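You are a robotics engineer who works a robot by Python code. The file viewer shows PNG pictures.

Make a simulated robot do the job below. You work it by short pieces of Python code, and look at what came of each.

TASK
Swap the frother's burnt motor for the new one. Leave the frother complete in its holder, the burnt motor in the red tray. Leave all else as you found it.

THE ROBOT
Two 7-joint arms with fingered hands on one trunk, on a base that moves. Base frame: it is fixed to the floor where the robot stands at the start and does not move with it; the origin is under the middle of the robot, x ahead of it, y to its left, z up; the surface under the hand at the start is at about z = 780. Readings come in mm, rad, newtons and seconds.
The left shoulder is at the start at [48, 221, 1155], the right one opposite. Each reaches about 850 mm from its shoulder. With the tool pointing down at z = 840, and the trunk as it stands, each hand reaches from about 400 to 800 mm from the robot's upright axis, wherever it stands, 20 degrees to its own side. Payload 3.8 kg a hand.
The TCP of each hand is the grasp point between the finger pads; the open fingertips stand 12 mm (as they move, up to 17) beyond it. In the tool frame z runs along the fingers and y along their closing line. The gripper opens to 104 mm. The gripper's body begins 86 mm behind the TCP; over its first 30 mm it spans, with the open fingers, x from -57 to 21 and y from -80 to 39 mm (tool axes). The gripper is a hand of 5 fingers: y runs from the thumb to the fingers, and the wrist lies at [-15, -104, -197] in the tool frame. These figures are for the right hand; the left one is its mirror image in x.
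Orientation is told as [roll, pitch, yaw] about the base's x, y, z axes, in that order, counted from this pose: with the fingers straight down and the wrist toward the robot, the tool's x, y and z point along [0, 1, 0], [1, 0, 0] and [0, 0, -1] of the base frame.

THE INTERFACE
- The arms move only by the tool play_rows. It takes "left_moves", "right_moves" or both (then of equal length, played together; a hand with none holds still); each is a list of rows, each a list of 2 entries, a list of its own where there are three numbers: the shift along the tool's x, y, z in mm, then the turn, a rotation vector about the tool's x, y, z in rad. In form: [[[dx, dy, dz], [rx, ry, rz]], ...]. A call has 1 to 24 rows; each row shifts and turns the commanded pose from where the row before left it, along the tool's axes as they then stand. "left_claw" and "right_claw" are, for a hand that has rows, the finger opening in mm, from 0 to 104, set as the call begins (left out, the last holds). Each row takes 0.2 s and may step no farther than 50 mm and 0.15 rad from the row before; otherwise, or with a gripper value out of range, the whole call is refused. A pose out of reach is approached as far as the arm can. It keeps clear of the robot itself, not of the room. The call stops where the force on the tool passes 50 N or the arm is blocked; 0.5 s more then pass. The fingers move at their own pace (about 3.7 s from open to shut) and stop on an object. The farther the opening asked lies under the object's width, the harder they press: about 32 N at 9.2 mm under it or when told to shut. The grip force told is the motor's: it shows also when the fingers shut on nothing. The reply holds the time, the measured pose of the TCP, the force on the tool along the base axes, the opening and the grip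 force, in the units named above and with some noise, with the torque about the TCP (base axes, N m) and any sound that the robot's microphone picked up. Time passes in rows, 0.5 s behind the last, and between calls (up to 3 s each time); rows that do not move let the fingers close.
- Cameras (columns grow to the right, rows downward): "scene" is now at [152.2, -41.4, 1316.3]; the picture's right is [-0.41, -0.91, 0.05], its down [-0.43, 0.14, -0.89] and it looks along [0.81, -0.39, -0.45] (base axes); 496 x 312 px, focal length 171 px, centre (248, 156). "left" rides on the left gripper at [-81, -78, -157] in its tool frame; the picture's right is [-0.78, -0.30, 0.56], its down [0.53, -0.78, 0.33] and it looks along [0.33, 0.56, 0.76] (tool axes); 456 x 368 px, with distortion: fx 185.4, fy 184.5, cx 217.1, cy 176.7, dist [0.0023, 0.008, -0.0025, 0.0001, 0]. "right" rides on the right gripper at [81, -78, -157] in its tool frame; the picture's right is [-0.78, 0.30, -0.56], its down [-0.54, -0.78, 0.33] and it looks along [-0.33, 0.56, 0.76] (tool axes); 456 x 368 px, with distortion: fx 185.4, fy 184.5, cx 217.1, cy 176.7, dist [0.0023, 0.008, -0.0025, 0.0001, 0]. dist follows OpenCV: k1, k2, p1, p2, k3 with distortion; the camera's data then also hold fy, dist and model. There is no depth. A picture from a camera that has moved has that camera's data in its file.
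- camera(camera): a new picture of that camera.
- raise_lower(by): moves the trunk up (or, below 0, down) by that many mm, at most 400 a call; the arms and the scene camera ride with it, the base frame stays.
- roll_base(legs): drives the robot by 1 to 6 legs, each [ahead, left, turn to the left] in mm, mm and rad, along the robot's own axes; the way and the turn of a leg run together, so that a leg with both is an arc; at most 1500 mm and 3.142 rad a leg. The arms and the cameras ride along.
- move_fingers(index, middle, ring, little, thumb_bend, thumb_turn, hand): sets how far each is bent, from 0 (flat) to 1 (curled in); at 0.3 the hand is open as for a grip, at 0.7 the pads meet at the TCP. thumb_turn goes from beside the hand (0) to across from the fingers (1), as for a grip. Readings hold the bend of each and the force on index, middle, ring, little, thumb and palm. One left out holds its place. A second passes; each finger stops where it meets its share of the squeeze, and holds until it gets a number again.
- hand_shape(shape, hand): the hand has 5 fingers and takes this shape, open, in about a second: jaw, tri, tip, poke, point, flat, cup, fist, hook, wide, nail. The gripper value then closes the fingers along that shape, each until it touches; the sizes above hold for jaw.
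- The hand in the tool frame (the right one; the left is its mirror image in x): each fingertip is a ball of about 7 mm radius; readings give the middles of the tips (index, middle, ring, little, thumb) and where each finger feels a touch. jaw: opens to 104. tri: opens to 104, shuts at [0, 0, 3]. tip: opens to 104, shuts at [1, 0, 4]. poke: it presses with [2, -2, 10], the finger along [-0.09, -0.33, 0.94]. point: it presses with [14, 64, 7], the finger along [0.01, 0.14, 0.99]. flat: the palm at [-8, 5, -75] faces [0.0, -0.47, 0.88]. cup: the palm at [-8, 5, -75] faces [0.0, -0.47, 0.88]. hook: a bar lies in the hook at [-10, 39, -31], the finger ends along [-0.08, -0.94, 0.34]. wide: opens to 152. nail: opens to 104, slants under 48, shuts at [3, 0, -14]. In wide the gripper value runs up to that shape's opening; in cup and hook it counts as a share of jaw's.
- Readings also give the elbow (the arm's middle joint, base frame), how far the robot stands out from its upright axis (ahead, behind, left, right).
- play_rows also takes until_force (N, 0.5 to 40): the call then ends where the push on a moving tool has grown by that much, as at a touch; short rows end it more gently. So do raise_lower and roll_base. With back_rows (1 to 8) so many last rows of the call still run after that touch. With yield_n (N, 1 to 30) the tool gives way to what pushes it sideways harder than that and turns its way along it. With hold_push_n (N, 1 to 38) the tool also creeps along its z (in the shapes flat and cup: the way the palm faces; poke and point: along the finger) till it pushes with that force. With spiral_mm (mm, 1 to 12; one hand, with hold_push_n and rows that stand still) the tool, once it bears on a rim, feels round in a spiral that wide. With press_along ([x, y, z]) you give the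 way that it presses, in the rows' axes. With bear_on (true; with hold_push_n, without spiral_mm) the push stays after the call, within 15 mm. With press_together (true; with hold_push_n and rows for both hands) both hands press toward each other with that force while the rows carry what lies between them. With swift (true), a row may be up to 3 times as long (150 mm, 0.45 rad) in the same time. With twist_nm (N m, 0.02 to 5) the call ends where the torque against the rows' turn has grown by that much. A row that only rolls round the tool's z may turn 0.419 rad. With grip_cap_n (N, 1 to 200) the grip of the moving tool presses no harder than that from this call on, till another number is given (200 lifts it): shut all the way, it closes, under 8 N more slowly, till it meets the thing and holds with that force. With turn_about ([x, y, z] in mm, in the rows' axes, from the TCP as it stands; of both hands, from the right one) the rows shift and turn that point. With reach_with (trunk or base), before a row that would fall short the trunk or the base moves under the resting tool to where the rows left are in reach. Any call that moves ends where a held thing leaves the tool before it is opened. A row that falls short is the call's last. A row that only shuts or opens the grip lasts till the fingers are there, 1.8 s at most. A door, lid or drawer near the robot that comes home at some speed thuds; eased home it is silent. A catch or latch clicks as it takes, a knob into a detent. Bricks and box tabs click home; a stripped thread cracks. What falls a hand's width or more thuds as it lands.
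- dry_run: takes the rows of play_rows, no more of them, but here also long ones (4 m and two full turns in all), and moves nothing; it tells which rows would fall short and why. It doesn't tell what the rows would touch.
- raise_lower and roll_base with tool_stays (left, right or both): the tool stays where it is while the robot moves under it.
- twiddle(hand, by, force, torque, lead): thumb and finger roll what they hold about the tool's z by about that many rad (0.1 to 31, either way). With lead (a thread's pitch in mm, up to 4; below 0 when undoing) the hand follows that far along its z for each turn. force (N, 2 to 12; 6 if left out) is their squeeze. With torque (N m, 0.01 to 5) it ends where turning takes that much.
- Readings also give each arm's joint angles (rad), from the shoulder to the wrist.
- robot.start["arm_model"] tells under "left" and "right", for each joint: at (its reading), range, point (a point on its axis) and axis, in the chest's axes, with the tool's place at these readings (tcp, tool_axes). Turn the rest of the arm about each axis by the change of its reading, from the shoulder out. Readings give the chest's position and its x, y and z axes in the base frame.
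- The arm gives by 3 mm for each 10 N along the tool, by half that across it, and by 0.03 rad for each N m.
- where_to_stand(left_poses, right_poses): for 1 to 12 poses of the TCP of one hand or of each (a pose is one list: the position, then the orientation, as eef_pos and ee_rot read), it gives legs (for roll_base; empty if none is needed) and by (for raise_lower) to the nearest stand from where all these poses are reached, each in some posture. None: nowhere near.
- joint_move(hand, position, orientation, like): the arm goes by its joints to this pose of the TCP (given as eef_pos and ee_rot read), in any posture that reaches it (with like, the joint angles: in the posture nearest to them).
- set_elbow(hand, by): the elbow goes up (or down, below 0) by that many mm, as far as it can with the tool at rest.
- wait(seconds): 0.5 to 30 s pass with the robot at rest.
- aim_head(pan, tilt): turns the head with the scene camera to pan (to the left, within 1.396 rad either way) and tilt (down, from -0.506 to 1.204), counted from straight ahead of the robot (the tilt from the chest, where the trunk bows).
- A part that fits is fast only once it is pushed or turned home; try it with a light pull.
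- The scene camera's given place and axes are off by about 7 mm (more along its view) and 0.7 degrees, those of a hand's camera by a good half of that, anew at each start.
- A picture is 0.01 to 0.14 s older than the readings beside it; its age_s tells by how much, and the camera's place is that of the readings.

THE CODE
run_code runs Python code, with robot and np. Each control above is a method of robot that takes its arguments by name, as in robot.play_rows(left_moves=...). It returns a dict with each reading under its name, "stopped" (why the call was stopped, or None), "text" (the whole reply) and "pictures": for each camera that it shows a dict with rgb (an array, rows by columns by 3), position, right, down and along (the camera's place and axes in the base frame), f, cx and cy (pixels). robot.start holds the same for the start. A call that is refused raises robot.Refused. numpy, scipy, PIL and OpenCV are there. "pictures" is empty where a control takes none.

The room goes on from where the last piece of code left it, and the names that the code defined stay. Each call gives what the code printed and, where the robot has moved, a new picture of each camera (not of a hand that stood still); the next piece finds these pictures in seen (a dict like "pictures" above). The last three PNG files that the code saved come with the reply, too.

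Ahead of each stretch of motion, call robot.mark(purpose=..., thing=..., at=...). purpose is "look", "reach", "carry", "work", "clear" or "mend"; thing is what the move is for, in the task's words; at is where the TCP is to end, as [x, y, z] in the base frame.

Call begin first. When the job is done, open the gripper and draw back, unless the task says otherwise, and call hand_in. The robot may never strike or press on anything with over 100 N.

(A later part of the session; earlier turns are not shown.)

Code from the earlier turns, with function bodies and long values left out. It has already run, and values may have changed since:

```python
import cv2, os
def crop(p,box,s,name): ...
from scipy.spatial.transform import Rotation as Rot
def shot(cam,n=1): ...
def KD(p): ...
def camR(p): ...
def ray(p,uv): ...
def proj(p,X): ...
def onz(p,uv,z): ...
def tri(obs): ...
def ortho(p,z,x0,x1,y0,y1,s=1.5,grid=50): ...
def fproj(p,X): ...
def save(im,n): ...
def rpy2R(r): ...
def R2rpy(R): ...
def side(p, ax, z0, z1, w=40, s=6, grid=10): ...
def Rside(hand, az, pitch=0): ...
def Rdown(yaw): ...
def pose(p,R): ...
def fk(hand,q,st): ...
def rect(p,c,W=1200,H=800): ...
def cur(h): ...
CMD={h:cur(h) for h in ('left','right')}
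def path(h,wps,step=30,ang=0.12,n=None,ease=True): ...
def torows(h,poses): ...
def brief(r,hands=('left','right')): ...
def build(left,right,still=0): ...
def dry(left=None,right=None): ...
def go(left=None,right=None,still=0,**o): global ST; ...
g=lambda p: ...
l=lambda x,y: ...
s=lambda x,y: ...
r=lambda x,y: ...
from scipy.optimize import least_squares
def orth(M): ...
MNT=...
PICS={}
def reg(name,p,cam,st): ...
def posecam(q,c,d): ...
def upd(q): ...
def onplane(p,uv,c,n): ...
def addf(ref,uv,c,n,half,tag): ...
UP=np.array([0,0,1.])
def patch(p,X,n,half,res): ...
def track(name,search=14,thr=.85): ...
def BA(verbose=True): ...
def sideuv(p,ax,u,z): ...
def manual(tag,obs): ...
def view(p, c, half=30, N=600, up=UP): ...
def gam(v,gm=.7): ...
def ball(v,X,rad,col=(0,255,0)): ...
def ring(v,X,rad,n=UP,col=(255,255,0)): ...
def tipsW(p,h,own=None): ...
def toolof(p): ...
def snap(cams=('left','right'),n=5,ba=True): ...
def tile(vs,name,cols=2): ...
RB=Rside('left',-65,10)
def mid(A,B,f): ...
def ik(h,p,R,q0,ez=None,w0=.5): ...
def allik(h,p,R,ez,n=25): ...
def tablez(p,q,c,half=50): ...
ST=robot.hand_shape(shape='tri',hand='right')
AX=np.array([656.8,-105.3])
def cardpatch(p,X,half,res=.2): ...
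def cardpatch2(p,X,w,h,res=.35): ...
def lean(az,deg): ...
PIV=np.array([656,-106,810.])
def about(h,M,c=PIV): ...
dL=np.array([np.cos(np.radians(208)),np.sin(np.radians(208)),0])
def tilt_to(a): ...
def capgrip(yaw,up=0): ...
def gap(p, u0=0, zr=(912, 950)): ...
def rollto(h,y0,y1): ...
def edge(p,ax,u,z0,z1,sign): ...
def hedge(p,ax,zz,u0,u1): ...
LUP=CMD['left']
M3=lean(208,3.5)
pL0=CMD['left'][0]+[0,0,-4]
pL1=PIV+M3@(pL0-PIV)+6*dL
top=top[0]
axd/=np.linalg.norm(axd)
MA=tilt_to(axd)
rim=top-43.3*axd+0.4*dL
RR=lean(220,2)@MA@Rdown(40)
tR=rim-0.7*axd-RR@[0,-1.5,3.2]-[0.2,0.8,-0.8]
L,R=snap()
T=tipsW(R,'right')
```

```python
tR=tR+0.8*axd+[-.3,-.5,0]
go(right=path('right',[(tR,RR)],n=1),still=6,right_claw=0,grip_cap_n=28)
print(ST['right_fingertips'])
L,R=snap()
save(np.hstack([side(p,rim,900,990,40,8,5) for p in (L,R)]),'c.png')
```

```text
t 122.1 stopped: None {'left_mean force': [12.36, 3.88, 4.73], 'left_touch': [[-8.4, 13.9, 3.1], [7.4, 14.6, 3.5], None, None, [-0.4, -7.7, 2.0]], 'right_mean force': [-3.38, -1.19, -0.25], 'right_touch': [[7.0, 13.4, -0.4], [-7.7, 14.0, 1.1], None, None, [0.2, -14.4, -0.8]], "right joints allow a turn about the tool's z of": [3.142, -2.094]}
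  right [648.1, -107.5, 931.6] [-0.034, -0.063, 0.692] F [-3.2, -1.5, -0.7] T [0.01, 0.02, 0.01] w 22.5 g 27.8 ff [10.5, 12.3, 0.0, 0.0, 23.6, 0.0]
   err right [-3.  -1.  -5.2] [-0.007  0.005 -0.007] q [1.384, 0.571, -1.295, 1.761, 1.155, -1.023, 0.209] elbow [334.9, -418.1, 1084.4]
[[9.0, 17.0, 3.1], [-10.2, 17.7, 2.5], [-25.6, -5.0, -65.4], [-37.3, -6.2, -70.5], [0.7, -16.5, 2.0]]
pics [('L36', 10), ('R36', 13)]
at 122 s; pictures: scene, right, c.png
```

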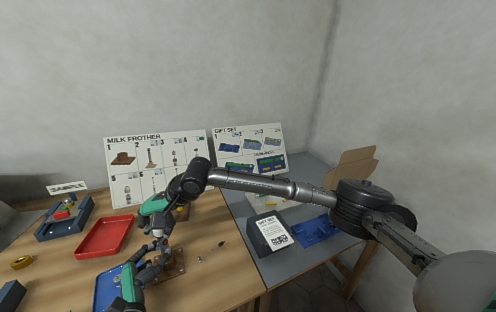

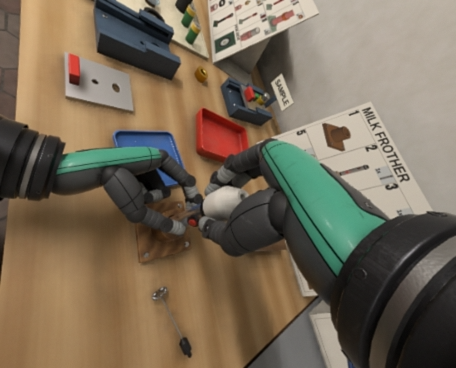

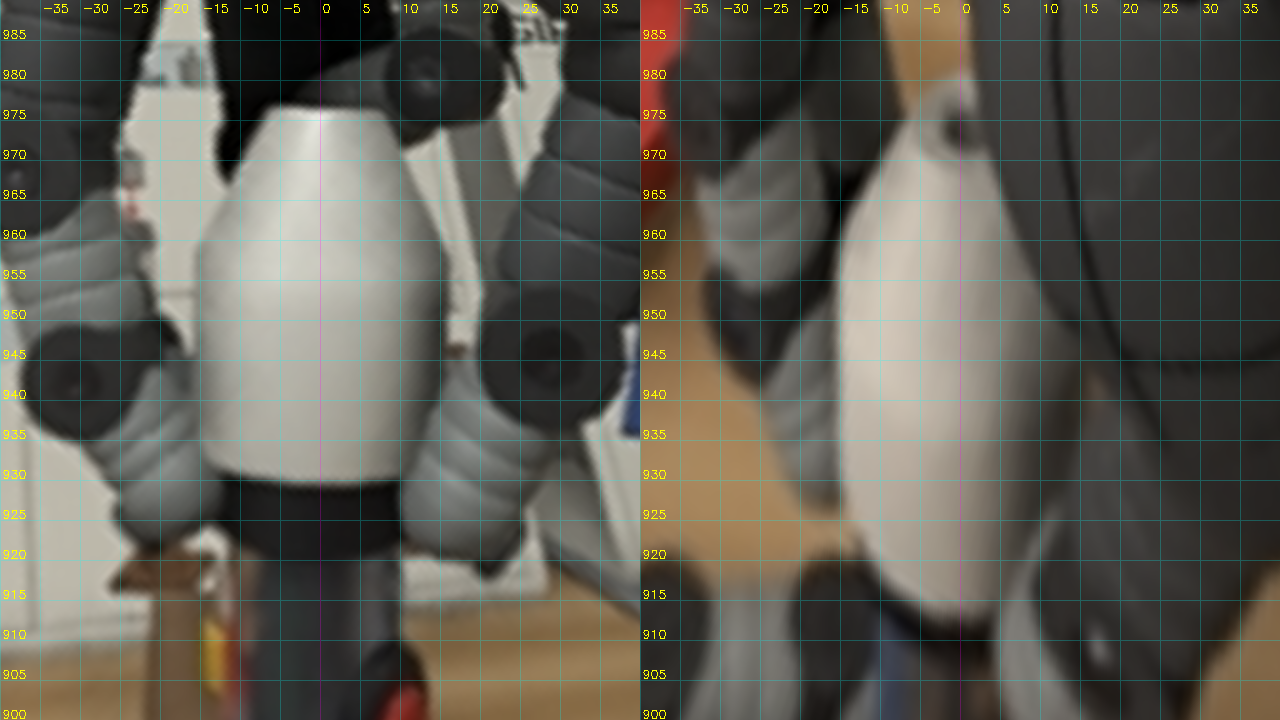

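```python
CMD['right']=cur('right')
robot.mark(purpose='work',thing="frother's nose cap",at=[float(v) for v in CMD['right'][0]+12*axd])
go(right=path('right',[(CMD['right'][0]+12*axd+1.0*dL,None)],n=7,ease=False),left=path('left',[(CMD['left'][0]+[0,0,-4],None)],n=7,ease=False),still=2,until_force=40)
print(ST['left_fingertips'],ST['right_fingertips'])
L,R=snap()
save(np.hstack([side(p,rim,900,1010,40,8,5) for p in (L,R)]),'c.png')
```

```text
t 124.1 stopped: None {'left_mean force': [7.4, 4.06, 16.64], 'left_touch': [[-9.3, 16.1, 2.2], [1.3, 16.1, 4.2], None, None, [-6.0, -6.4, 1.2]], 'right_mean force': [-1.9, -1.15, -20.55], 'right_touch': [[7.3, 14.9, 1.0], [-7.8, 16.0, 0.8], None, None, [1.1, -13.6, -0.1]], "left joints allow a turn about the tool's z of": [0.175, -2.618], "right joints allow a turn about the tool's z of": [3.142, -2.094]}
  left [648.7, -106.1, 868.0] [-1.405, -0.078, 0.442] F [7.5, 4.5, 16.1] T [0.04, -0.1, 0.02] w 15.9 g 31.6 ff [19.0, 21.7, 0.0, 0.0, 27.7, 0.0]
  right [649.0, -107.3, 941.2] [-0.035, -0.064, 0.694] F [-1.8, -1.9, -20.9] T [-0.01, 0.07, -0.01] w 20.2 g 27.8 ff [11.7, 15.1, 0.0, 0.1, 24.8, 0.0]
   err left [3.3 1.7 7.9] [-0.004 -0.02   0.005] q [0.033, 0.325, -0.56, 1.934, -0.942, -0.456, 2.566] elbow [258.2, 277.6, 876.9]
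   err right [ 2.4  0.7 -2.4] [-0.    -0.001  0.002] q [1.395, 0.574, -1.285, 1.766, 1.168, -1.038, 0.209] elbow [332.9, -418.8, 1085.2]
[[-9.5, 18.8, 5.4], [2.9, 18.4, 4.1], [25.6, -3.7, -66.3], [37.0, -5.8, -69.9], [-5.4, -11.6, 1.3]] [[9.4, 16.8, 3.9], [-9.8, 17.3, 4.4], [-24.2, -4.2, -66.2], [-37.4, -4.8, -69.9], [2.2, -18.4, 2.0]]
pics [('L37', 10), ('R37', 13)]
at 124 s; pictures: scene, right, c.png
```

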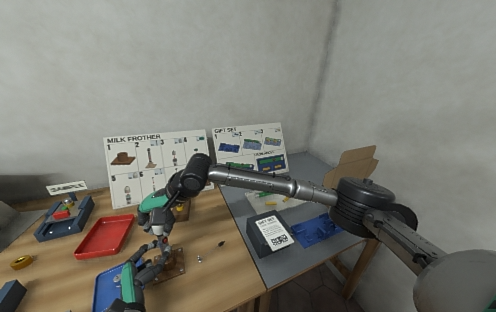

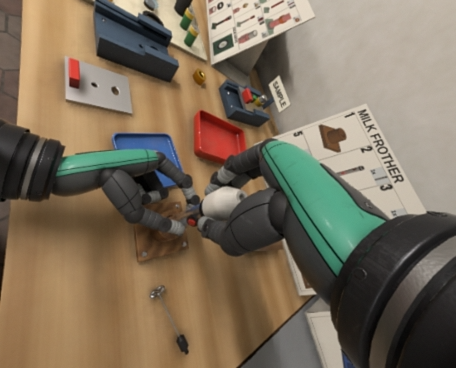

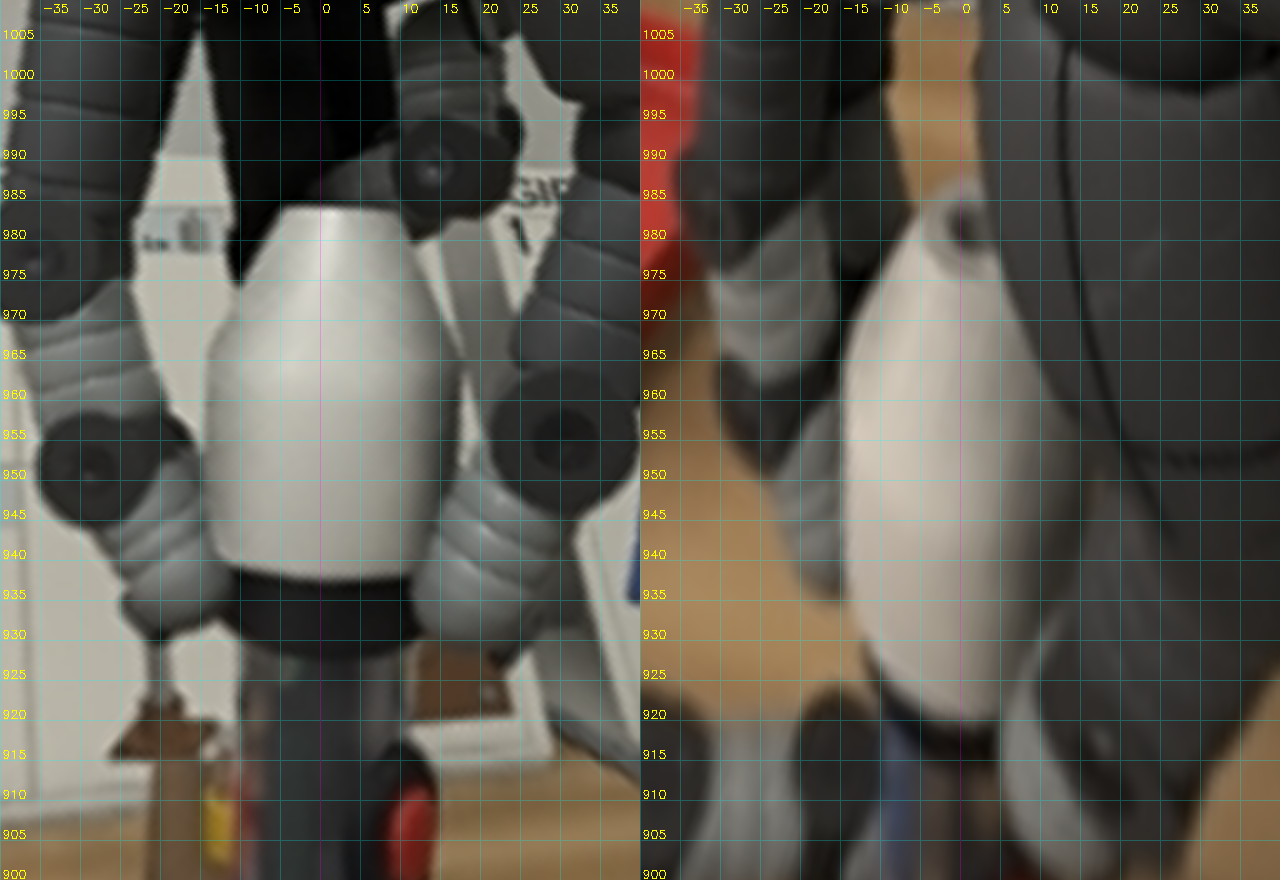

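```python
p0=CMD['right'][0];dR=np.array([np.cos(np.radians(218)),np.sin(np.radians(218)),0])
go(right=path('right',[(p0+3.5*dR,None),(p0+4*dR+7*axd,None)],n=7,ease=False),left=path('left',[(CMD['left'][0]+2.5*dL,None)],n=2,ease=False),still=2,until_force=22)
print(ST['left_fingertips'],ST['right_fingertips'])
L,R=snap()
save(np.hstack([side(p,rim,900,1010,40,8,5) for p in (L,R)]),'c.png')
```

```text
t 126.1 stopped: None {'left_mean force': [6.12, 6.92, 18.35], 'left_touch': [[-8.1, 15.5, 2.2], [2.8, 15.7, 3.9], None, None, [-5.5, -6.6, 1.5]], 'right_mean force': [4.44, -0.36, -27.35], 'right_touch': [[7.0, 15.7, 1.1], [-7.5, 17.2, 2.6], None, None, [0.9, -12.4, 2.4]], "left joints allow a turn about the tool's z of": [0.175, -2.618], "right joints allow a turn about the tool's z of": [2.967, -2.269]}
  left [649.1, -106.8, 869.7] [-1.406, -0.083, 0.442] F [5.4, 6.3, 18.1] T [0.16, -0.21, 0.04] w 16.0 g 32.5 ff [18.1, 21.3, 0.0, 0.0, 27.4, 0.0]
  right [645.5, -109.7, 944.1] [-0.032, -0.059, 0.691] F [4.8, -0.2, -27.7] T [-0.16, 0.2, -0.02] w 19.3 g 27.8 ff [14.1, 18.5, 0.1, 0.0, 22.4, 0.0]
   err left [5.9 2.2 9.6] [-0.002 -0.025  0.005] q [0.03, 0.319, -0.562, 1.937, -0.951, -0.457, 2.564] elbow [255.0, 277.1, 874.4]
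   err right [ 2.4  0.7 -6.5] [-0.001  0.004 -0.001] q [1.398, 0.583, -1.279, 1.778, 1.175, -1.051, 0.211] elbow [329.7, -421.2, 1085.9]
[[-9.5, 18.8, 5.4], [2.9, 18.4, 4.1], [25.6, -3.7, -66.3], [37.0, -5.8, -69.9], [-6.3, -10.7, 1.5]] [[9.1, 19.0, 3.1], [-9.8, 20.0, 5.0], [-24.2, -4.2, -66.2], [-37.4, -4.8, -69.9], [1.2, -17.0, 2.3]]
pics [('L38', 11), ('R38', 13)]
at 126 s; pictures: scene, c.png
```

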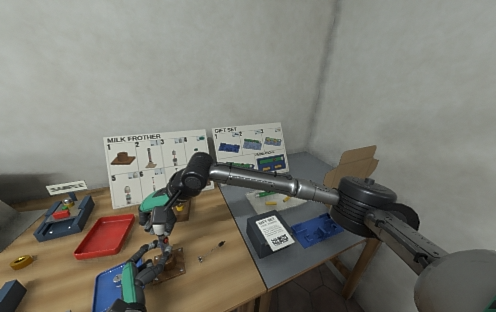

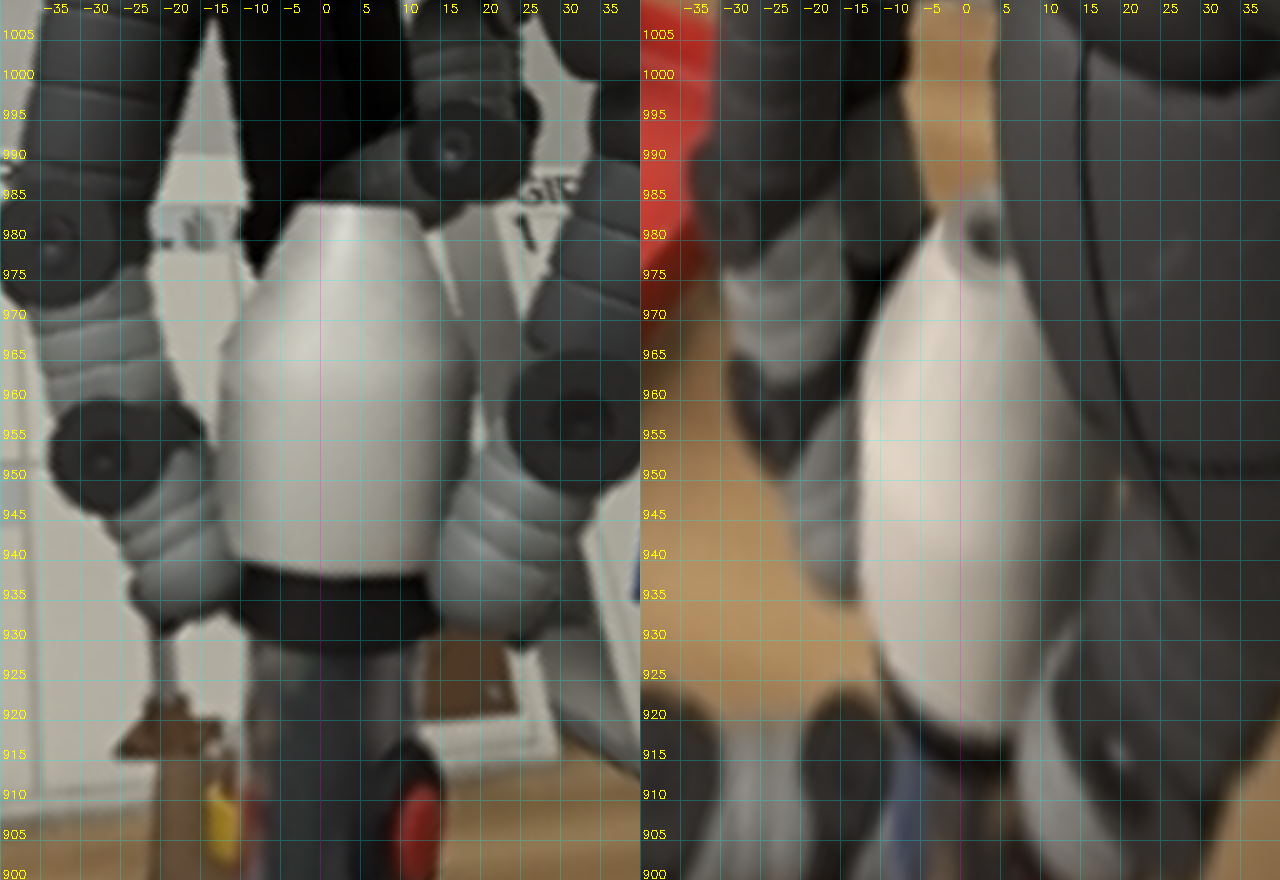

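```python
p0=CMD['right'][0]
go(right=[CMD['right']]*2+path('right',[(p0+4.5*axd,None)],n=3,ease=False),still=2,grip_cap_n=200)
brief(ST,['left']);print(ST['left_fingertips'],ST['right_fingertips'])
L,R=snap()
save(np.hstack([side(p,rim,900,1010,40,8,5) for p in (L,R)]),'c.png')
```

```text
t 127.7 stopped: None {'left_mean force': [8.41, 5.38, 17.69], 'left_touch': [[-9.6, 16.0, 3.9], [2.6, 16.3, 4.5], None, None, [-5.8, -6.6, 0.1]], 'right_mean force': [2.42, 0.46, -21.51], 'right_touch': [[6.0, 13.9, 4.5], [-9.3, 16.9, 5.2], None, None, [2.3, -13.8, 2.5]], "right joints allow a turn about the tool's z of": [2.967, -2.269]}
  right [644.6, -108.7, 952.9] [-0.034, -0.067, 0.693] F [1.2, 0.7, -20.1] T [-0.01, -0.04, 0.01] w 19.6 g 32.2 ff [11.2, 15.9, 0.0, 0.1, 25.5, 0.0]
   err right [ 1.7  1.7 -2.2] [ 0.003 -0.003  0.001] q [1.408, 0.586, -1.269, 1.787, 1.183, -1.058, 0.213] elbow [330.7, -424.0, 1093.4]
t 127.7 stopped: None {'left_mean force': [8.41, 5.38, 17.69], 'left_touch': [[-9.6, 16.0, 3.9], [2.6, 16.3, 4.5], None, None, [-5.8, -6.6, 0.1]], 'right_mean force': [2.42, 0.46, -21.51], 'right_touch': [[6.0, 13.9, 4.5], [-9.3, 16.9, 5.2], None, None, [2.3, -13.8, 2.5]], "right joints allow a turn about the tool's z of": [2.967, -2.269]}
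  left [649.5, -107.7, 868.6] [-1.406, -0.083, 0.441] F [8.1, 4.4, 18.5] T [0.12, -0.22, 0.06] w 15.9 g 31.9 ff [18.6, 21.3, 0.0, 0.1, 27.2, 0.1]
[[-8.8, 20.2, 5.2], [3.6, 20.2, 4.0], [25.6, -3.7, -66.3], [37.0, -5.8, -69.9], [-6.2, -11.6, 0.8]] [[8.8, 18.4, 3.5], [-9.7, 20.5, 5.0], [-24.2, -4.2, -66.2], [-37.4, -4.8, -69.9], [1.2, -17.0, 2.3]]
pics [('L39', 12), ('R39', 14)]
at 128 s; pictures: scene, right, c.png
```

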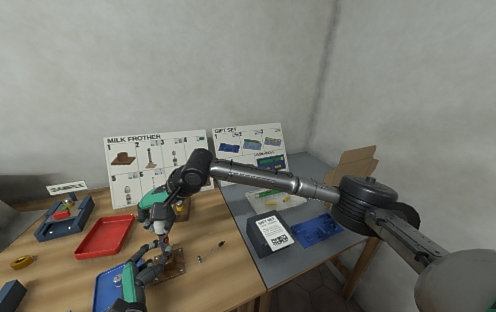

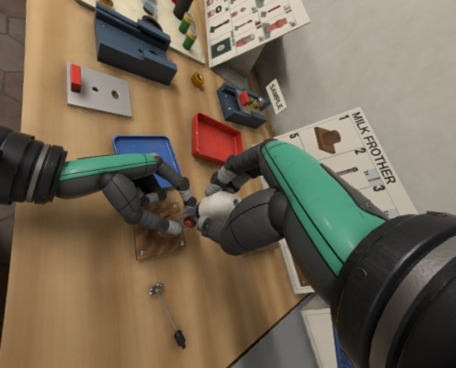

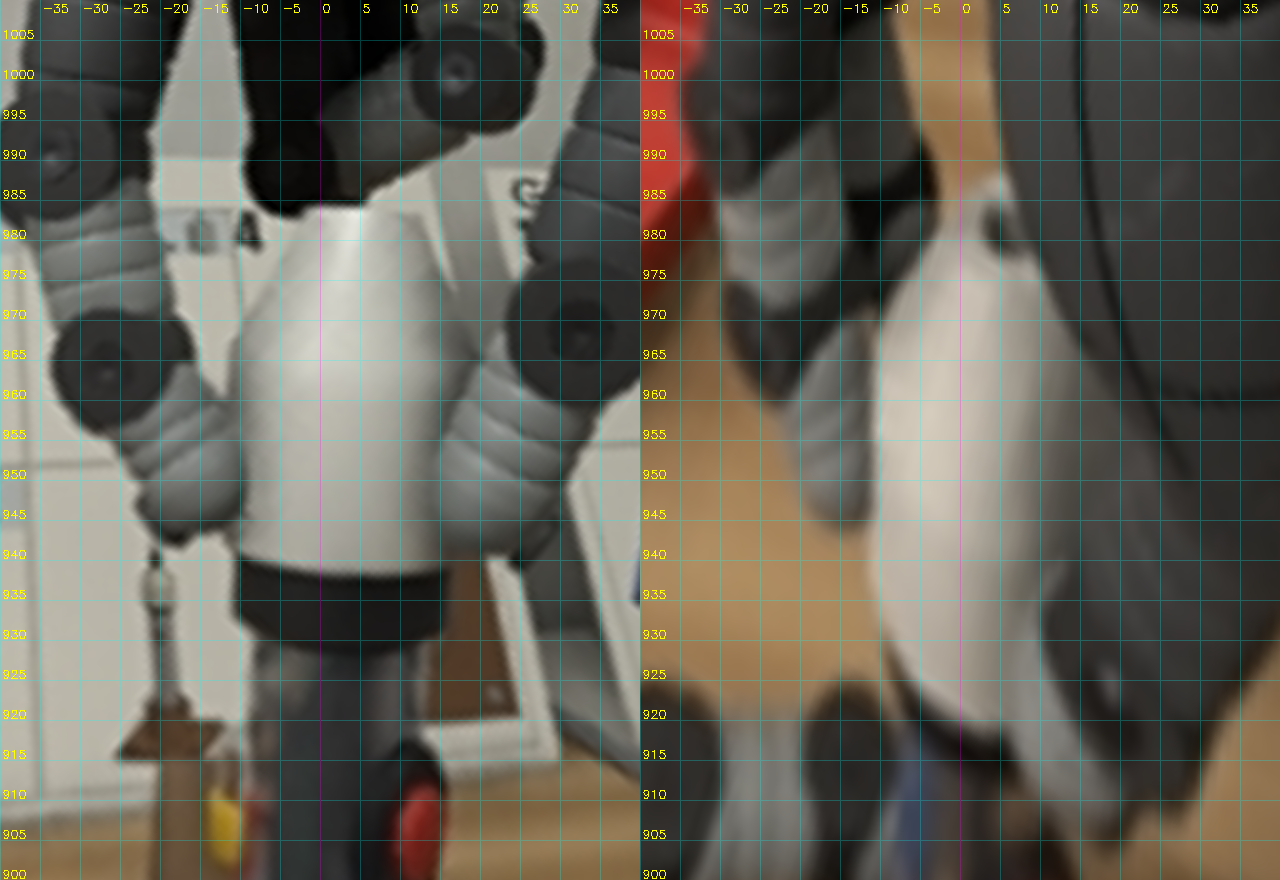

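```python
from scipy.ndimage import map_coordinates,gaussian_filter1d
def samp(p,X): uv=fproj(p,X);return map_coordinates(p['gray'],[uv[:,1],uv[:,0]],order=3)
def unwrap(p,c,a,r,phis,ss):
    d=p['position']-c;d-=a*(d@a);d/=np.linalg.norm(d);e=np.cross(a,d)
    X=c+ss[:,None,None]*a+r*(np.cos(phis)[None,:,None]*d+np.sin(phis)[None,:,None]*e)
    return samp(p,X.reshape(-1,3)).reshape(len(ss),len(phis))
guess={14:(656.7,-105.3,976),16:(656,-106.5,975.5),17:(656.9,-104.8,984),18:(657.3,-104.3,992.3),19:(656.3,-104.8,995.5),20:(658,-104,982.5),21:(658.5,-104,976),22:(651.9,-105.8,976.5),26:(648.8,-112.5,980.2),27:(649,-109,979),31:(659.5,-103,975.7),33:(659.5,-103,976),34:(648.9,-105.9,975.9),35:(649,-106,976.5),37:(648,-107,984),39:(646,-110,984)}
for k,gs in guess.items():
    pl_,pr_=PICS['L%d'%k],PICS['R%d'%k];gs=np.array(gs,float)
    for it in range(2):
        P_,a_,b_=patch(pr_,gs,UP,5,.1);yy,xx=np.mgrid[-50:51,-50:51];m=xx**2+yy**2<48**2;w=np.clip(np.percentile(P_[m],50)-P_,0,None)*m
        gs=gs+.1*(a_*(w*xx).sum()+b_*(w*yy).sum())/w.sum()
    o,d=ray(pr_,fproj(pr_,gs)[0])
    t=gs;a=t-(PIV+[0.8,0,0]);a/=np.linalg.norm(a)
    # centre the axis on the dark collar
    cpt=t-48*a;u0,u1=hedge(pl_,cpt,cpt[2]+np.arange(-1,1.1,.5),-19,19);dd=cpt[:2]-pl_['position'][:2];dd/=np.linalg.norm(dd)
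    if 25<u1-u0<29: cpt=cpt+np.r_[dd[1],-dd[0],0]*(u0+u1)/2
    ph=np.radians(np.arange(-55,56,5.));ss=np.arange(-9,10,.05)
    A=gaussian_filter1d(unwrap(pl_,cpt,a,15.4,ph,ss),8,axis=0,order=1);e1=ss[190+A[190:].argmax(0)]
    B=gaussian_filter1d(np.log(unwrap(pl_,cpt,a,13.5,ph[4:-4],ss).clip(1)+10).mean(1),8,order=1);e0=ss[B[:170].argmin()]
    Mx_=np.c_[np.ones_like(ph),np.cos(ph),np.sin(ph)];co=least_squares(lambda c:Mx_@c-e1,[np.median(e1),0,0],loss='cauchy',f_scale=.08).x
    print(k,t.round(1),'w',round(u1-u0,1),'front gap',round(co[0]+co[1]-e0,2),'axis gap',round(co[0]-e0,2),'tilt',co[1:].round(2),'top-collar',round(48-e0,2))
```

```text
14 [ 656.8 -105.2  976. ] w 32.8 front gap 8.74 axis gap 8.77 tilt [-0.03  0.51] top-collar 51.5
16 [ 656.  -106.3  975.5] w 27.4 front gap 8.65 axis gap 8.33 tilt [0.31 0.11] top-collar 50.5
17 [ 657.1 -105.   984. ] w 31.2 front gap 8.73 axis gap 8.81 tilt [-0.08  0.14] top-collar 50.95
18 [ 656.4 -104.8  992.3] w 29.9 front gap 9.06 axis gap 9.1 tilt [-0.05  0.6 ] top-collar 51.35
19 [ 655.8 -104.4  995.5] w 28.1 front gap 8.97 axis gap 9.16 tilt [-0.18  0.16] top-collar 51.4
20 [ 656.2 -103.9  982.5] w 31.1 front gap 9.03 axis gap 8.87 tilt [0.15 0.59] top-collar 51.55
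21 [ 657.4 -103.8  976. ] w 33.1 front gap 8.86 axis gap 8.7 tilt [0.15 0.55] top-collar 51.15
22 [ 651.4 -105.5  976.5] w 27.6 front gap 8.23 axis gap 8.36 tilt [-0.12  0.08] top-collar 50.65
26 [ 649.  -112.1  980.2] w 27.2 front gap 8.7 axis gap 8.53 tilt [ 0.17 -0.15] top-collar 51.25
27 [ 648.6 -110.9  979. ] w 27.1 front gap 8.84 axis gap 8.67 tilt [0.16 0.02] top-collar 51.4
31 [ 656.9 -100.5  975.7] w 27.2 front gap 8.67 axis gap 8.68 tilt [-0.01 -0.13] top-collar 50.35
33 [ 656.9 -100.7  976. ] w 27.3 front gap 9.2 axis gap 9.13 tilt [ 0.07 -0.08] top-collar 51.1
34 [ 648.5 -105.6  975.9] w 27.2 front gap 9.36 axis gap 9.23 tilt [ 0.14 -0.06] top-collar 50.85
35 [ 648.1 -108.4  976.5] w 31.6 front gap 9.4 axis gap 9.67 tilt [-0.27  0.91] top-collar 51.85
37 [ 647.8 -109.4  984. ] w 22.8 front gap 9.78 axis gap 10.02 tilt [-0.24  0.67] top-collar 52.65
39 [ 647.5 -113.2  984. ] w 32.9 front gap 9.96 axis gap 10.21 tilt [-0.26  0.69] top-collar 52.85
at 128 s; pictures: none, as the robot has not moved
```

```python
MA=np.eye(3);axd=UP.copy();cc=np.array([656.8,-105.8,942.5])
def capgrip(yaw,up=0): Rr=MA@Rdown(yaw);return (cc+up*axd-Rr@[0,-1.5,3.5],Rr)
robot.mark(purpose='mend',thing="frother's nose cap",at=[float(v) for v in capgrip(40)[0]])
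p0=CMD['right'][0];l0=CMD['left'][0]
go(right=path('right',[(p0+[4,3,-7],None),capgrip(40)],n=6,ease=False),left=path('left',[(l0+[7,2,4],None),(LUP[0]+[-.5,-.5,0],RB)],n=6,ease=False),still=2)
print(ST['left_fingertips'],ST['right_fingertips'])
dry(right=[capgrip(y) for y in (0,-30,-60,0,60,120)])
L,R=snap()
save(np.hstack([side(p,AX,850,1000,45,7) for p in (L,R)]),'c.png')
```

```text
t 129.3 stopped: None {'left_mean force': [-1.34, -1.49, 2.24], 'left_touch': [[-10.7, 13.5, 3.9], [11.3, 13.0, 4.0], None, None, [-5.2, -8.2, 2.3]], 'right_mean force': [-0.11, 0.85, -3.6], 'right_touch': [[6.0, 14.3, 2.4], [-9.1, 17.5, 4.8], None, None, [2.1, -12.4, 2.3]], "left joints allow a turn about the tool's z of": [0.175, -2.618], "right joints allow a turn about the tool's z of": [2.793, -1.571]}
  left [656.9, -104.9, 869.1] [-1.398, -0.012, 0.435] F [-1.1, -2.2, 2.3] T [0.08, -0.07, -0.07] w 14.8 g 32.6 ff [17.1, 14.6, 0.0, 0.0, 32.9, 0.1]
  right [658.9, -103.9, 950.2] [-0.002, -0.008, 0.694] F [-0.7, 1.6, -3.8] T [-0.01, 0.08, 0.04] w 19.7 g 31.8 ff [13.9, 17.2, 0.0, 0.0, 28.3, 0.0]
   err left [-0.2 -3.1  1.1] [ 0.003 -0.012 -0.001] q [0.077, 0.367, -0.576, 1.941, -0.782, -0.494, 2.519] elbow [270.3, 286.8, 877.8]
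   err right [1.  0.9 4.2] [ 0.004 -0.007 -0.004] q [1.431, 0.499, -1.271, 1.653, 1.244, -1.107, 0.157] elbow [348.4, -403.9, 1092.4]
[[-10.7, 18.2, 5.1], [11.3, 17.5, 4.2], [25.6, -3.7, -66.3], [37.0, -5.8, -69.9], [-4.8, -13.8, 1.9]] [[8.8, 18.4, 3.5], [-9.7, 20.5, 5.0], [-24.2, -4.2, -66.2], [-37.4, -4.8, -69.9], [1.2, -17.0, 2.3]]
every row is in reach
right fingertips at the last pose, as now bent (base frame): [[643.0, -92.0, 946.0], [656.0, -81.0, 945.0], [682.0, -95.0, 1016.0], [693.0, -90.0, 1020.0], [665.0, -119.0, 948.0]]
pics [('L40', 11), ('R40', 13)]
at 129 s; pictures: scene, right, left, c.png
```

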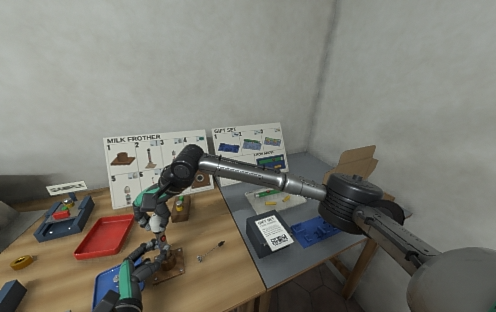

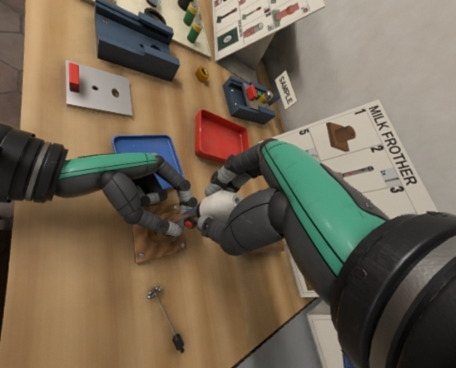

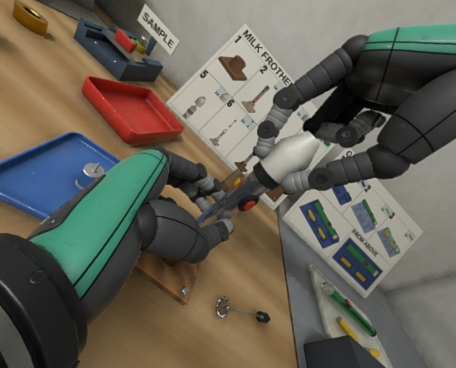

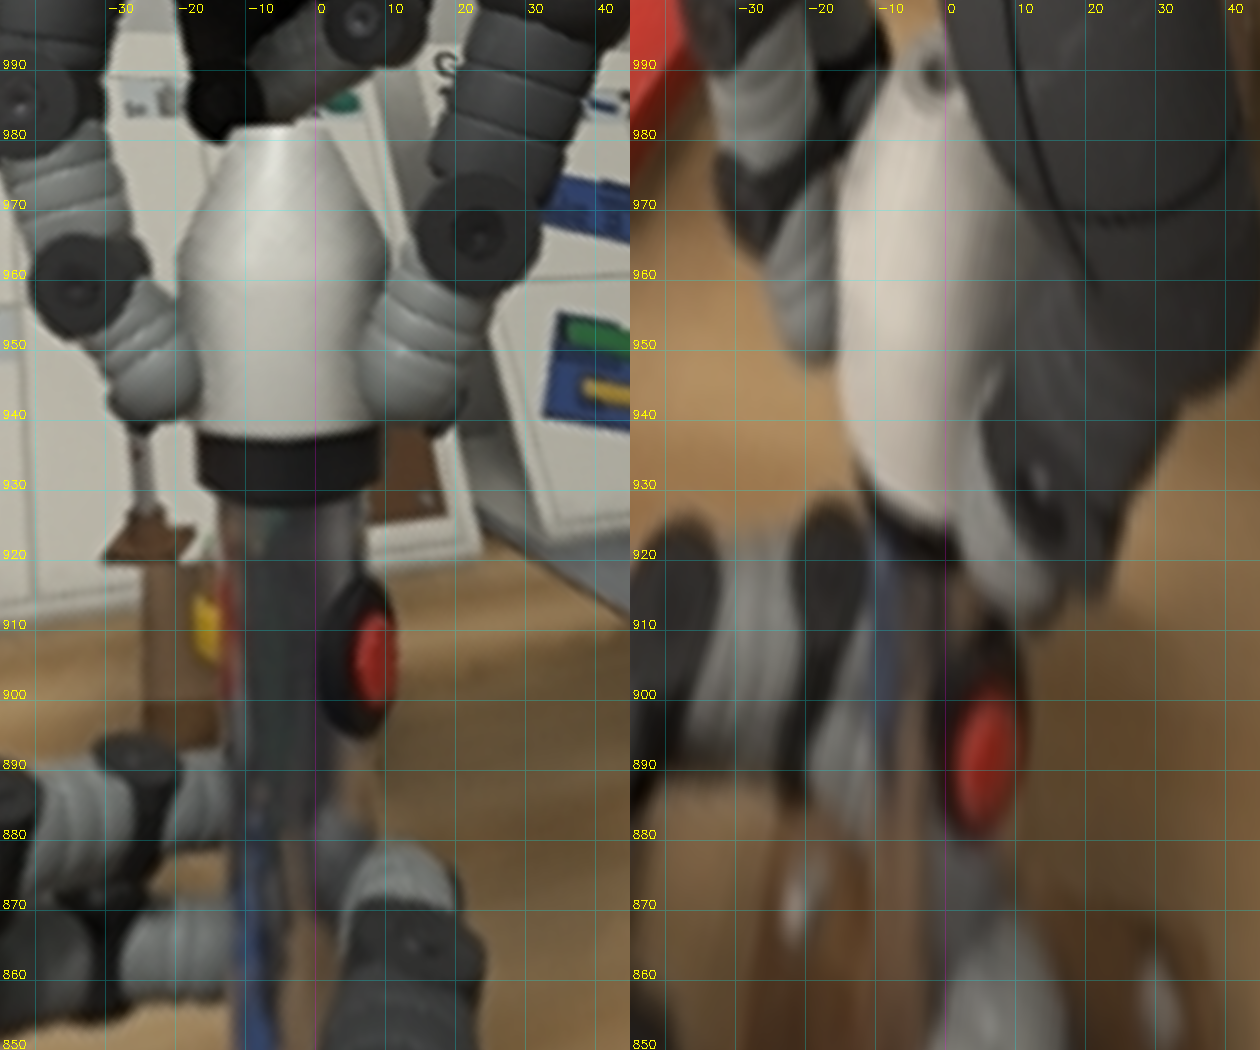

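```python
def resync(h):
    p=robot.camera(camera=h)['pictures'][h];Rc=orth(camR(p).T);m=MNT[h];a,Ra=cur(h);Rt=orth(Rc@m[1].T+Ra)
    CMD[h]=((np.array(p['position'])-Rt@m[0]+a)/2,Rt)
go(left=[],still=1,left_claw=27);resync('left');resync('right')
tB6=np.array([655.6,-103.2,868.5])
go(left=path('left',[(tB6,RB)],n=2),right=path('right',[(CMD['right'][0]+[-4.5,-1.2,-5.5],Rdown(15))],n=5,ease=False))
go(left=[],still=7,left_claw=0,grip_cap_n=28);print(ST['left_fingertips'])
go(right=[],still=1,right_claw=42);resync('right');resync('left')
go(right=path('right',[capgrip(10,2)],n=1)); go(right=rollto('right',10,-55))
L,R=snap()
save(np.hstack([side(p,AX,850,1000,45,7) for p in (L,R)]),'c.png')
```

```text
t 130.9 stopped: None {'left_mean force': [-0.38, -0.44, 0.96], 'right_mean force': [-0.58, -0.01, -2.11], 'right_touch': [[6.2, 14.4, 4.2], [-7.7, 17.1, 5.3], None, None, [1.3, -13.6, 2.5]], "left joints allow a turn about the tool's z of": [0.175, -2.618]}
  left [656.8, -102.6, 866.8] [-1.396, -0.01, 0.436] F [-0.3, -0.1, 1.6] T [0.0, 0.0, 0.0] w 28.0 g 0.0 ff [0.1, 0.0, 0.0, 0.0, 0.1, 0.1]
   err left [-0.3 -0.8 -1.2] [ 0.004 -0.009 -0.   ] q [0.075, 0.367, -0.572, 1.939, -0.785, -0.492, 2.522] elbow [268.5, 284.4, 876.8]
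t 133.1 stopped: None {'right_touch': [[7.0, 13.5, 2.4], [-8.1, 17.8, 4.0], None, None, [2.7, -13.6, 2.2]], "left joints allow a turn about the tool's z of": [0.175, -2.618], "right joints allow a turn about the tool's z of": [2.443, -2.094]}
  left [655.2, -103.3, 868.6] [-1.401, -0.003, 0.435] F [0.1, -0.6, -0.2] T [-0.02, -0.02, 0.0] w 28.1 g 0.0 ff [0.0, 0.1, 0.0, 0.1, 0.0, 0.1]
  right [656.1, -105.4, 943.7] [0.007, -0.003, 0.264] F [0.2, 0.1, -1.8] T [-0.02, -0.02, 0.0] w 20.7 g 32.2 ff [14.6, 17.4, 0.0, 0.0, 29.4, 0.0]
   err left [-0.4 -0.1  0.1] [-0.003 -0.005 -0.001] q [0.072, 0.368, -0.572, 1.95, -0.777, -0.497, 2.52] elbow [267.1, 284.6, 876.0]
   err right [ 2.5 -0.7 -0.8] [ 0.008 -0.001  0.002] q [1.447, 0.485, -1.326, 1.765, 0.944, -1.237, 0.749] elbow [353.6, -401.4, 1092.6]
t 135.3 stopped: None {'left_mean force': [0.72, 0.12, 0.05], 'left_touch': [[-10.5, 12.7, 3.5], [7.8, 11.2, 3.4], None, None, [-1.4, -11.4, 3.2]], 'right_mean force': [-0.57, 0.15, -0.91], 'right_touch': [[6.5, 13.7, 2.5], [-8.2, 16.6, 4.5], None, None, [1.7, -11.4, 1.7]], "left joints allow a turn about the tool's z of": [0.175, -2.618]}
  left [655.3, -103.3, 868.3] [-1.398, 0.002, 0.436] F [2.7, -0.9, 0.5] T [0.01, 0.1, -0.01] w 16.0 g 27.9 ff [14.8, 12.9, 0.0, 0.1, 26.4, 0.1]
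   err left [-0.3 -0.1 -0.2] [-0.002  0.001 -0.   ] q [0.073, 0.37, -0.576, 1.951, -0.764, -0.504, 2.515] elbow [268.7, 288.4, 878.2]
[[-11.0, 16.3, 3.9], [8.6, 15.8, 3.9], [25.2, -5.2, -65.8], [37.6, -5.9, -69.4], [0.2, -15.0, 2.6]]
t 136.8 stopped: None {'left_mean force': [0.66, -0.37, -0.03], 'left_touch': [[-9.9, 10.8, 3.1], [8.5, 10.6, 3.3], None, None, [0.0, -10.9, 2.6]], 'right_mean force': [-0.58, 0.27, 0.0], "right joints allow a turn about the tool's z of": [2.443, -2.094]}
  right [656.5, -105.2, 943.7] [0.006, -0.003, 0.267] F [-0.4, -0.3, 0.5] T [0.0, 0.04, -0.03] w 42.9 g 0.0 ff [0.1, 0.0, 0.1, 0.1, 0.1, 0.1]
   err right [ 2.9 -0.5 -0.8] [ 0.007 -0.001  0.005] q [1.445, 0.483, -1.326, 1.761, 0.944, -1.236, 0.749] elbow [353.5, -399.0, 1095.8]
t 137.5 stopped: None {'left_touch': [[-9.4, 10.9, 3.2], [7.6, 10.2, 4.0], None, None, [0.0, -10.4, 3.6]], "right joints allow a turn about the tool's z of": [2.269, -2.094]}
  right [658.2, -105.5, 948.8] [0.002, 0.004, 0.174] F [-0.6, 0.1, -0.2] T [0.02, -0.01, -0.02] w 42.5 g 0.1 ff [0.1, 0.1, 0.0, 0.0, 0.0, 0.1]
   err right [-0.1  0.   0.8] [ 0.001  0.004 -0.001] q [1.457, 0.459, -1.326, 1.754, 0.906, -1.299, 0.845] elbow [359.0, -390.3, 1100.7]
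t 138.7 stopped: None {'left_touch': [[-9.6, 11.2, 3.1], [8.0, 10.2, 4.8], None, None, [0.6, -11.1, 3.4]], "right joints allow a turn about the tool's z of": [1.047, -3.316]}
  right [657.9, -105.4, 949.0] [0.0, -0.005, -0.962] F [0.0, -0.5, 0.0] T [0.01, 0.0, -0.03] w 42.5 g 0.2 ff [0.1, 0.1, 0.0, 0.1, 0.0, 0.0]
   err right [-0.4  0.1  1. ] [-0.004 -0.003 -0.002] q [1.585, 0.108, -1.475, 1.461, 0.84, -1.909, 1.916] elbow [405.5, -305.4, 1123.4]
pics [('L41', 13), ('R41', 8)]
at 139 s; pictures: scene, right, c.png
```

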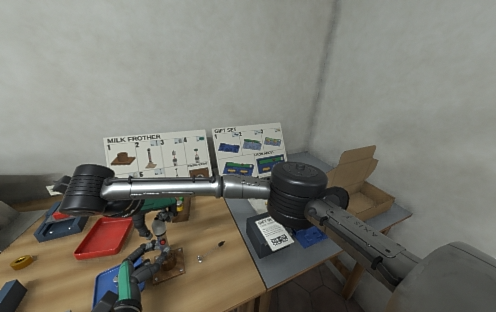

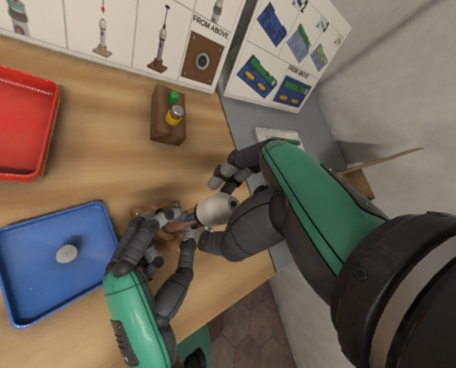

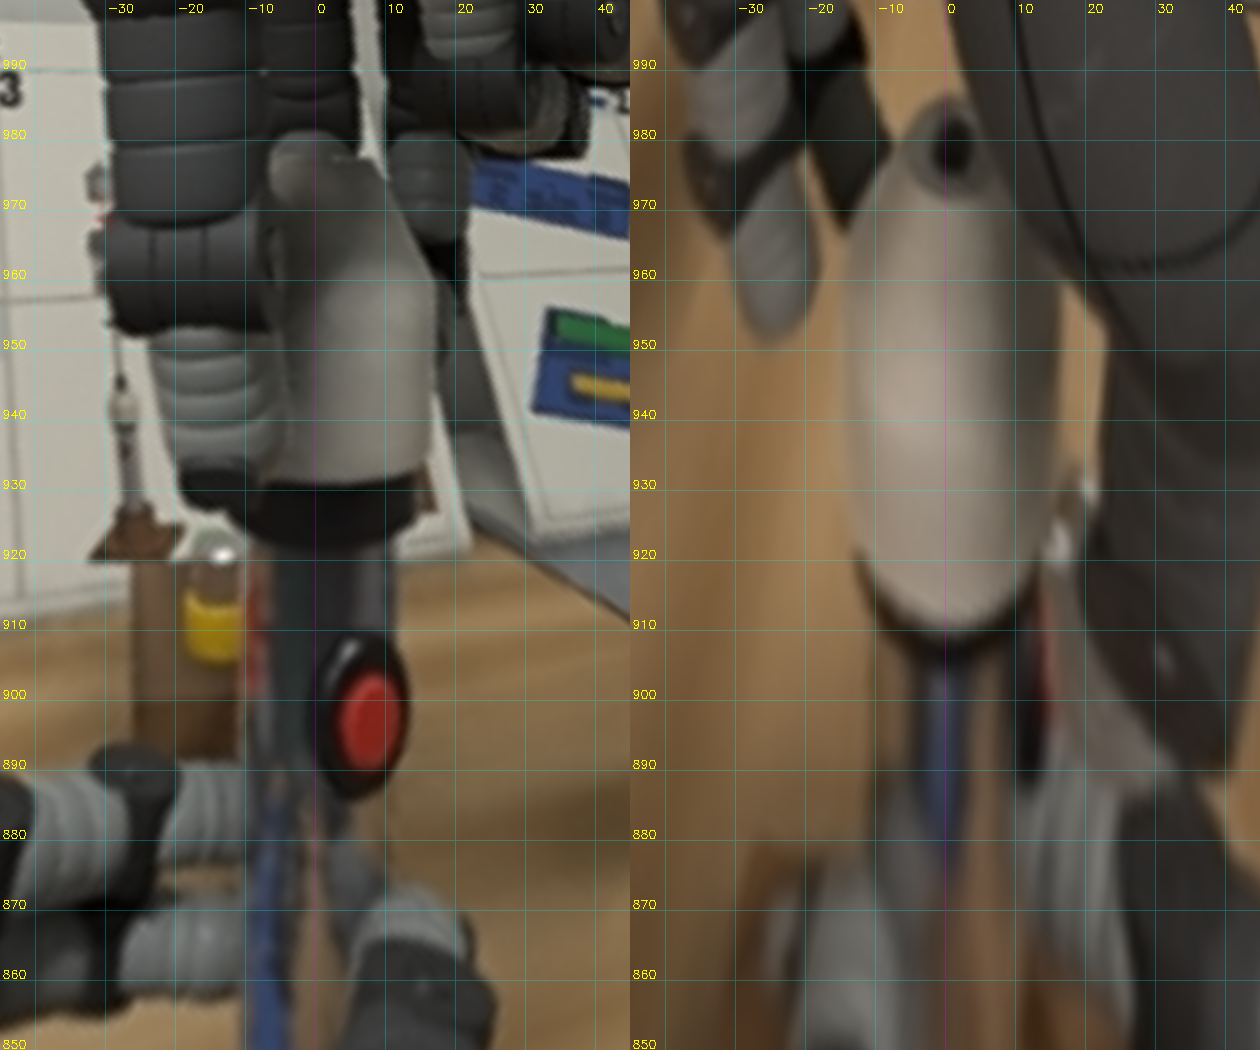

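```python
cc=np.array([656.3,-106.3,944.5]);TURN=[195]
def stroke(y0,y1,lift,grip=14,tw=0.2,close=True,still=3):
    if close: go(right=[],still=6,right_claw=0,grip_cap_n=grip)
    resync('right');T=np.array(ST['right_fingertips']);off=(T[0]+T[1]+2*T[4])/4+[0,.7,0];p0,Ra=CMD['right'];c0_=p0+Ra@off
    n=int(np.ceil(abs(y1-y0)/8.3));ps=[]
    for k in range(1,n+1):
        u=k/n;Rr=Rot.from_euler('z',(y1-y0)*u,degrees=True).as_matrix()@Ra;c=c0_.copy();c[:2]+=(cc[:2]-c0_[:2])*min(1,2*u);c[2]+=lift*u;ps.append((c-Rr@off,Rr))
    go(right=ps,still=still,twist_nm=tw);print('off',off.round(1),'c',c0_.round(1))
def backstroke(y0,y1,up=0):
    go(right=[],still=1,right_claw=40);resync('right')
    save_=CMD['right'];first=(cc+[0,0,3.5+up],Rdown(y0));CMD['right']=first;rest=rollto('right',y0,y1);CMD['right']=save_
    go(right=[first]+rest)
def fgap(p,u=0):
    uu=u+np.arange(-3,3.1,.5);a=edge(p,AX,uu,915,928,-1);b=edge(p,AX,uu,a+5,a+18,1);return round(a,2),round(b-a,2)
robot.mark(purpose='work',thing="frother's nose cap",at=[656,-106,951])
stroke(-55,120,3);TURN[0]+=175
L,R=snap();print(fgap(L,6))
save(np.hstack([side(p,AX,880,1000,45,7) for p in (L,R)]),'c.png')
```

```text
t 141.5 stopped: None {'left_mean force': [-0.62, -0.16, 0.01], 'left_touch': [[-8.7, 10.9, 2.8], [7.6, 10.8, 3.9], None, None, [-0.2, -11.1, 2.1]], 'right_mean force': [0.15, 0.23, 0.15], 'right_touch': [[6.1, 12.6, 3.6], [-7.9, 16.3, 4.4], None, None, [-1.0, -13.8, 3.8]], "right joints allow a turn about the tool's z of": [1.047, -3.316]}
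  right [657.7, -105.5, 948.5] [-0.002, -0.003, -0.963] F [0.8, 0.4, -0.1] T [-0.02, -0.01, 0.02] w 23.8 g 13.7 ff [4.3, 6.9, 0.1, 0.1, 11.0, 0.0]
   err right [-0.6  0.   0.5] [-0.004 -0.    -0.003] q [1.583, 0.11, -1.473, 1.461, 0.84, -1.909, 1.915] elbow [405.5, -305.4, 1123.4]
Traceback (most recent call last):
  File "code57", line 17, in <module>
    stroke(-55,120,3);TURN[0]+=175
    ~~~~~~^^^^^^^^^^^
  File "code57", line 9, in stroke
    go(right=ps,still=still,twist_nm=tw);print('off',off.round(1),'c',c0_.round(1))
    ~~^^^^^^^^^^^^^^^^^^^^^^^^^^^^^^^^^^
  File "code6", line 41, in go
    kw,end=build(left,right,still);r=robot.play_rows(**kw,**o);ST=r
                                     ~~~~~~~~~~~~~~~^^^^^^^^^^
Refused: the rows must be a list of 1 to 24 entries
at 141 s; pictures: scene, right
```

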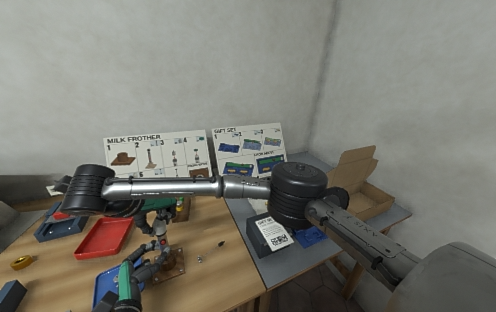

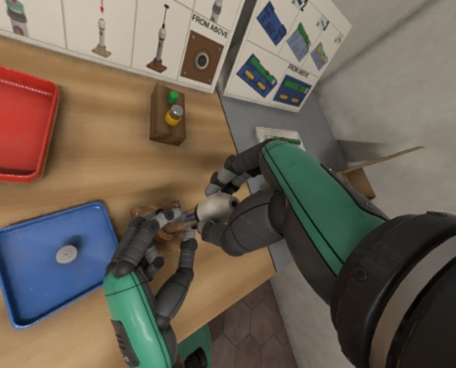

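```python
stroke(-55,120,3.5,close=False,still=2);TURN[0]+=175
L,R=snap();print(fgap(L,6))
save(np.hstack([side(p,AX,880,1000,45,7) for p in (L,R)]),'c.png')
```

```text
t 146.5 stopped: None {'left_mean force': [1.02, 1.91, 3.32], 'left_touch': [[-9.4, 10.5, 2.4], [8.2, 11.7, 4.2], None, None, [-1.0, -10.9, 2.4]], 'right_mean force': [-0.55, -1.11, -5.11], 'right_touch': [[6.6, 12.5, 2.6], [-7.8, 15.7, 3.5], None, None, [-1.0, -15.3, 3.0]], "right joints allow a turn about the tool's z of": [4.189, -0.175]}
  right [656.2, -107.8, 950.4] [-0.004, -0.002, 2.088] F [-0.5, -1.3, -5.4] T [0.01, 0.01, -0.02] w 23.4 g 14.4 ff [4.4, 7.3, 0.1, 0.0, 12.5, 0.0]
   err right [ 0.3 -1.1 -1.4] [ 0.001 -0.003 -0.003] q [1.592, 0.086, -1.342, 0.777, 1.986, -1.691, -1.613] elbow [406.6, -299.0, 1132.3]
off [-0.6  0.2  3.6] c [ 657.6 -105.5  944.7]
pics [('L42', 12), ('R42', 2)]
(np.float64(923.6), np.float64(10.0))
at 147 s; pictures: scene, right, c.png
```

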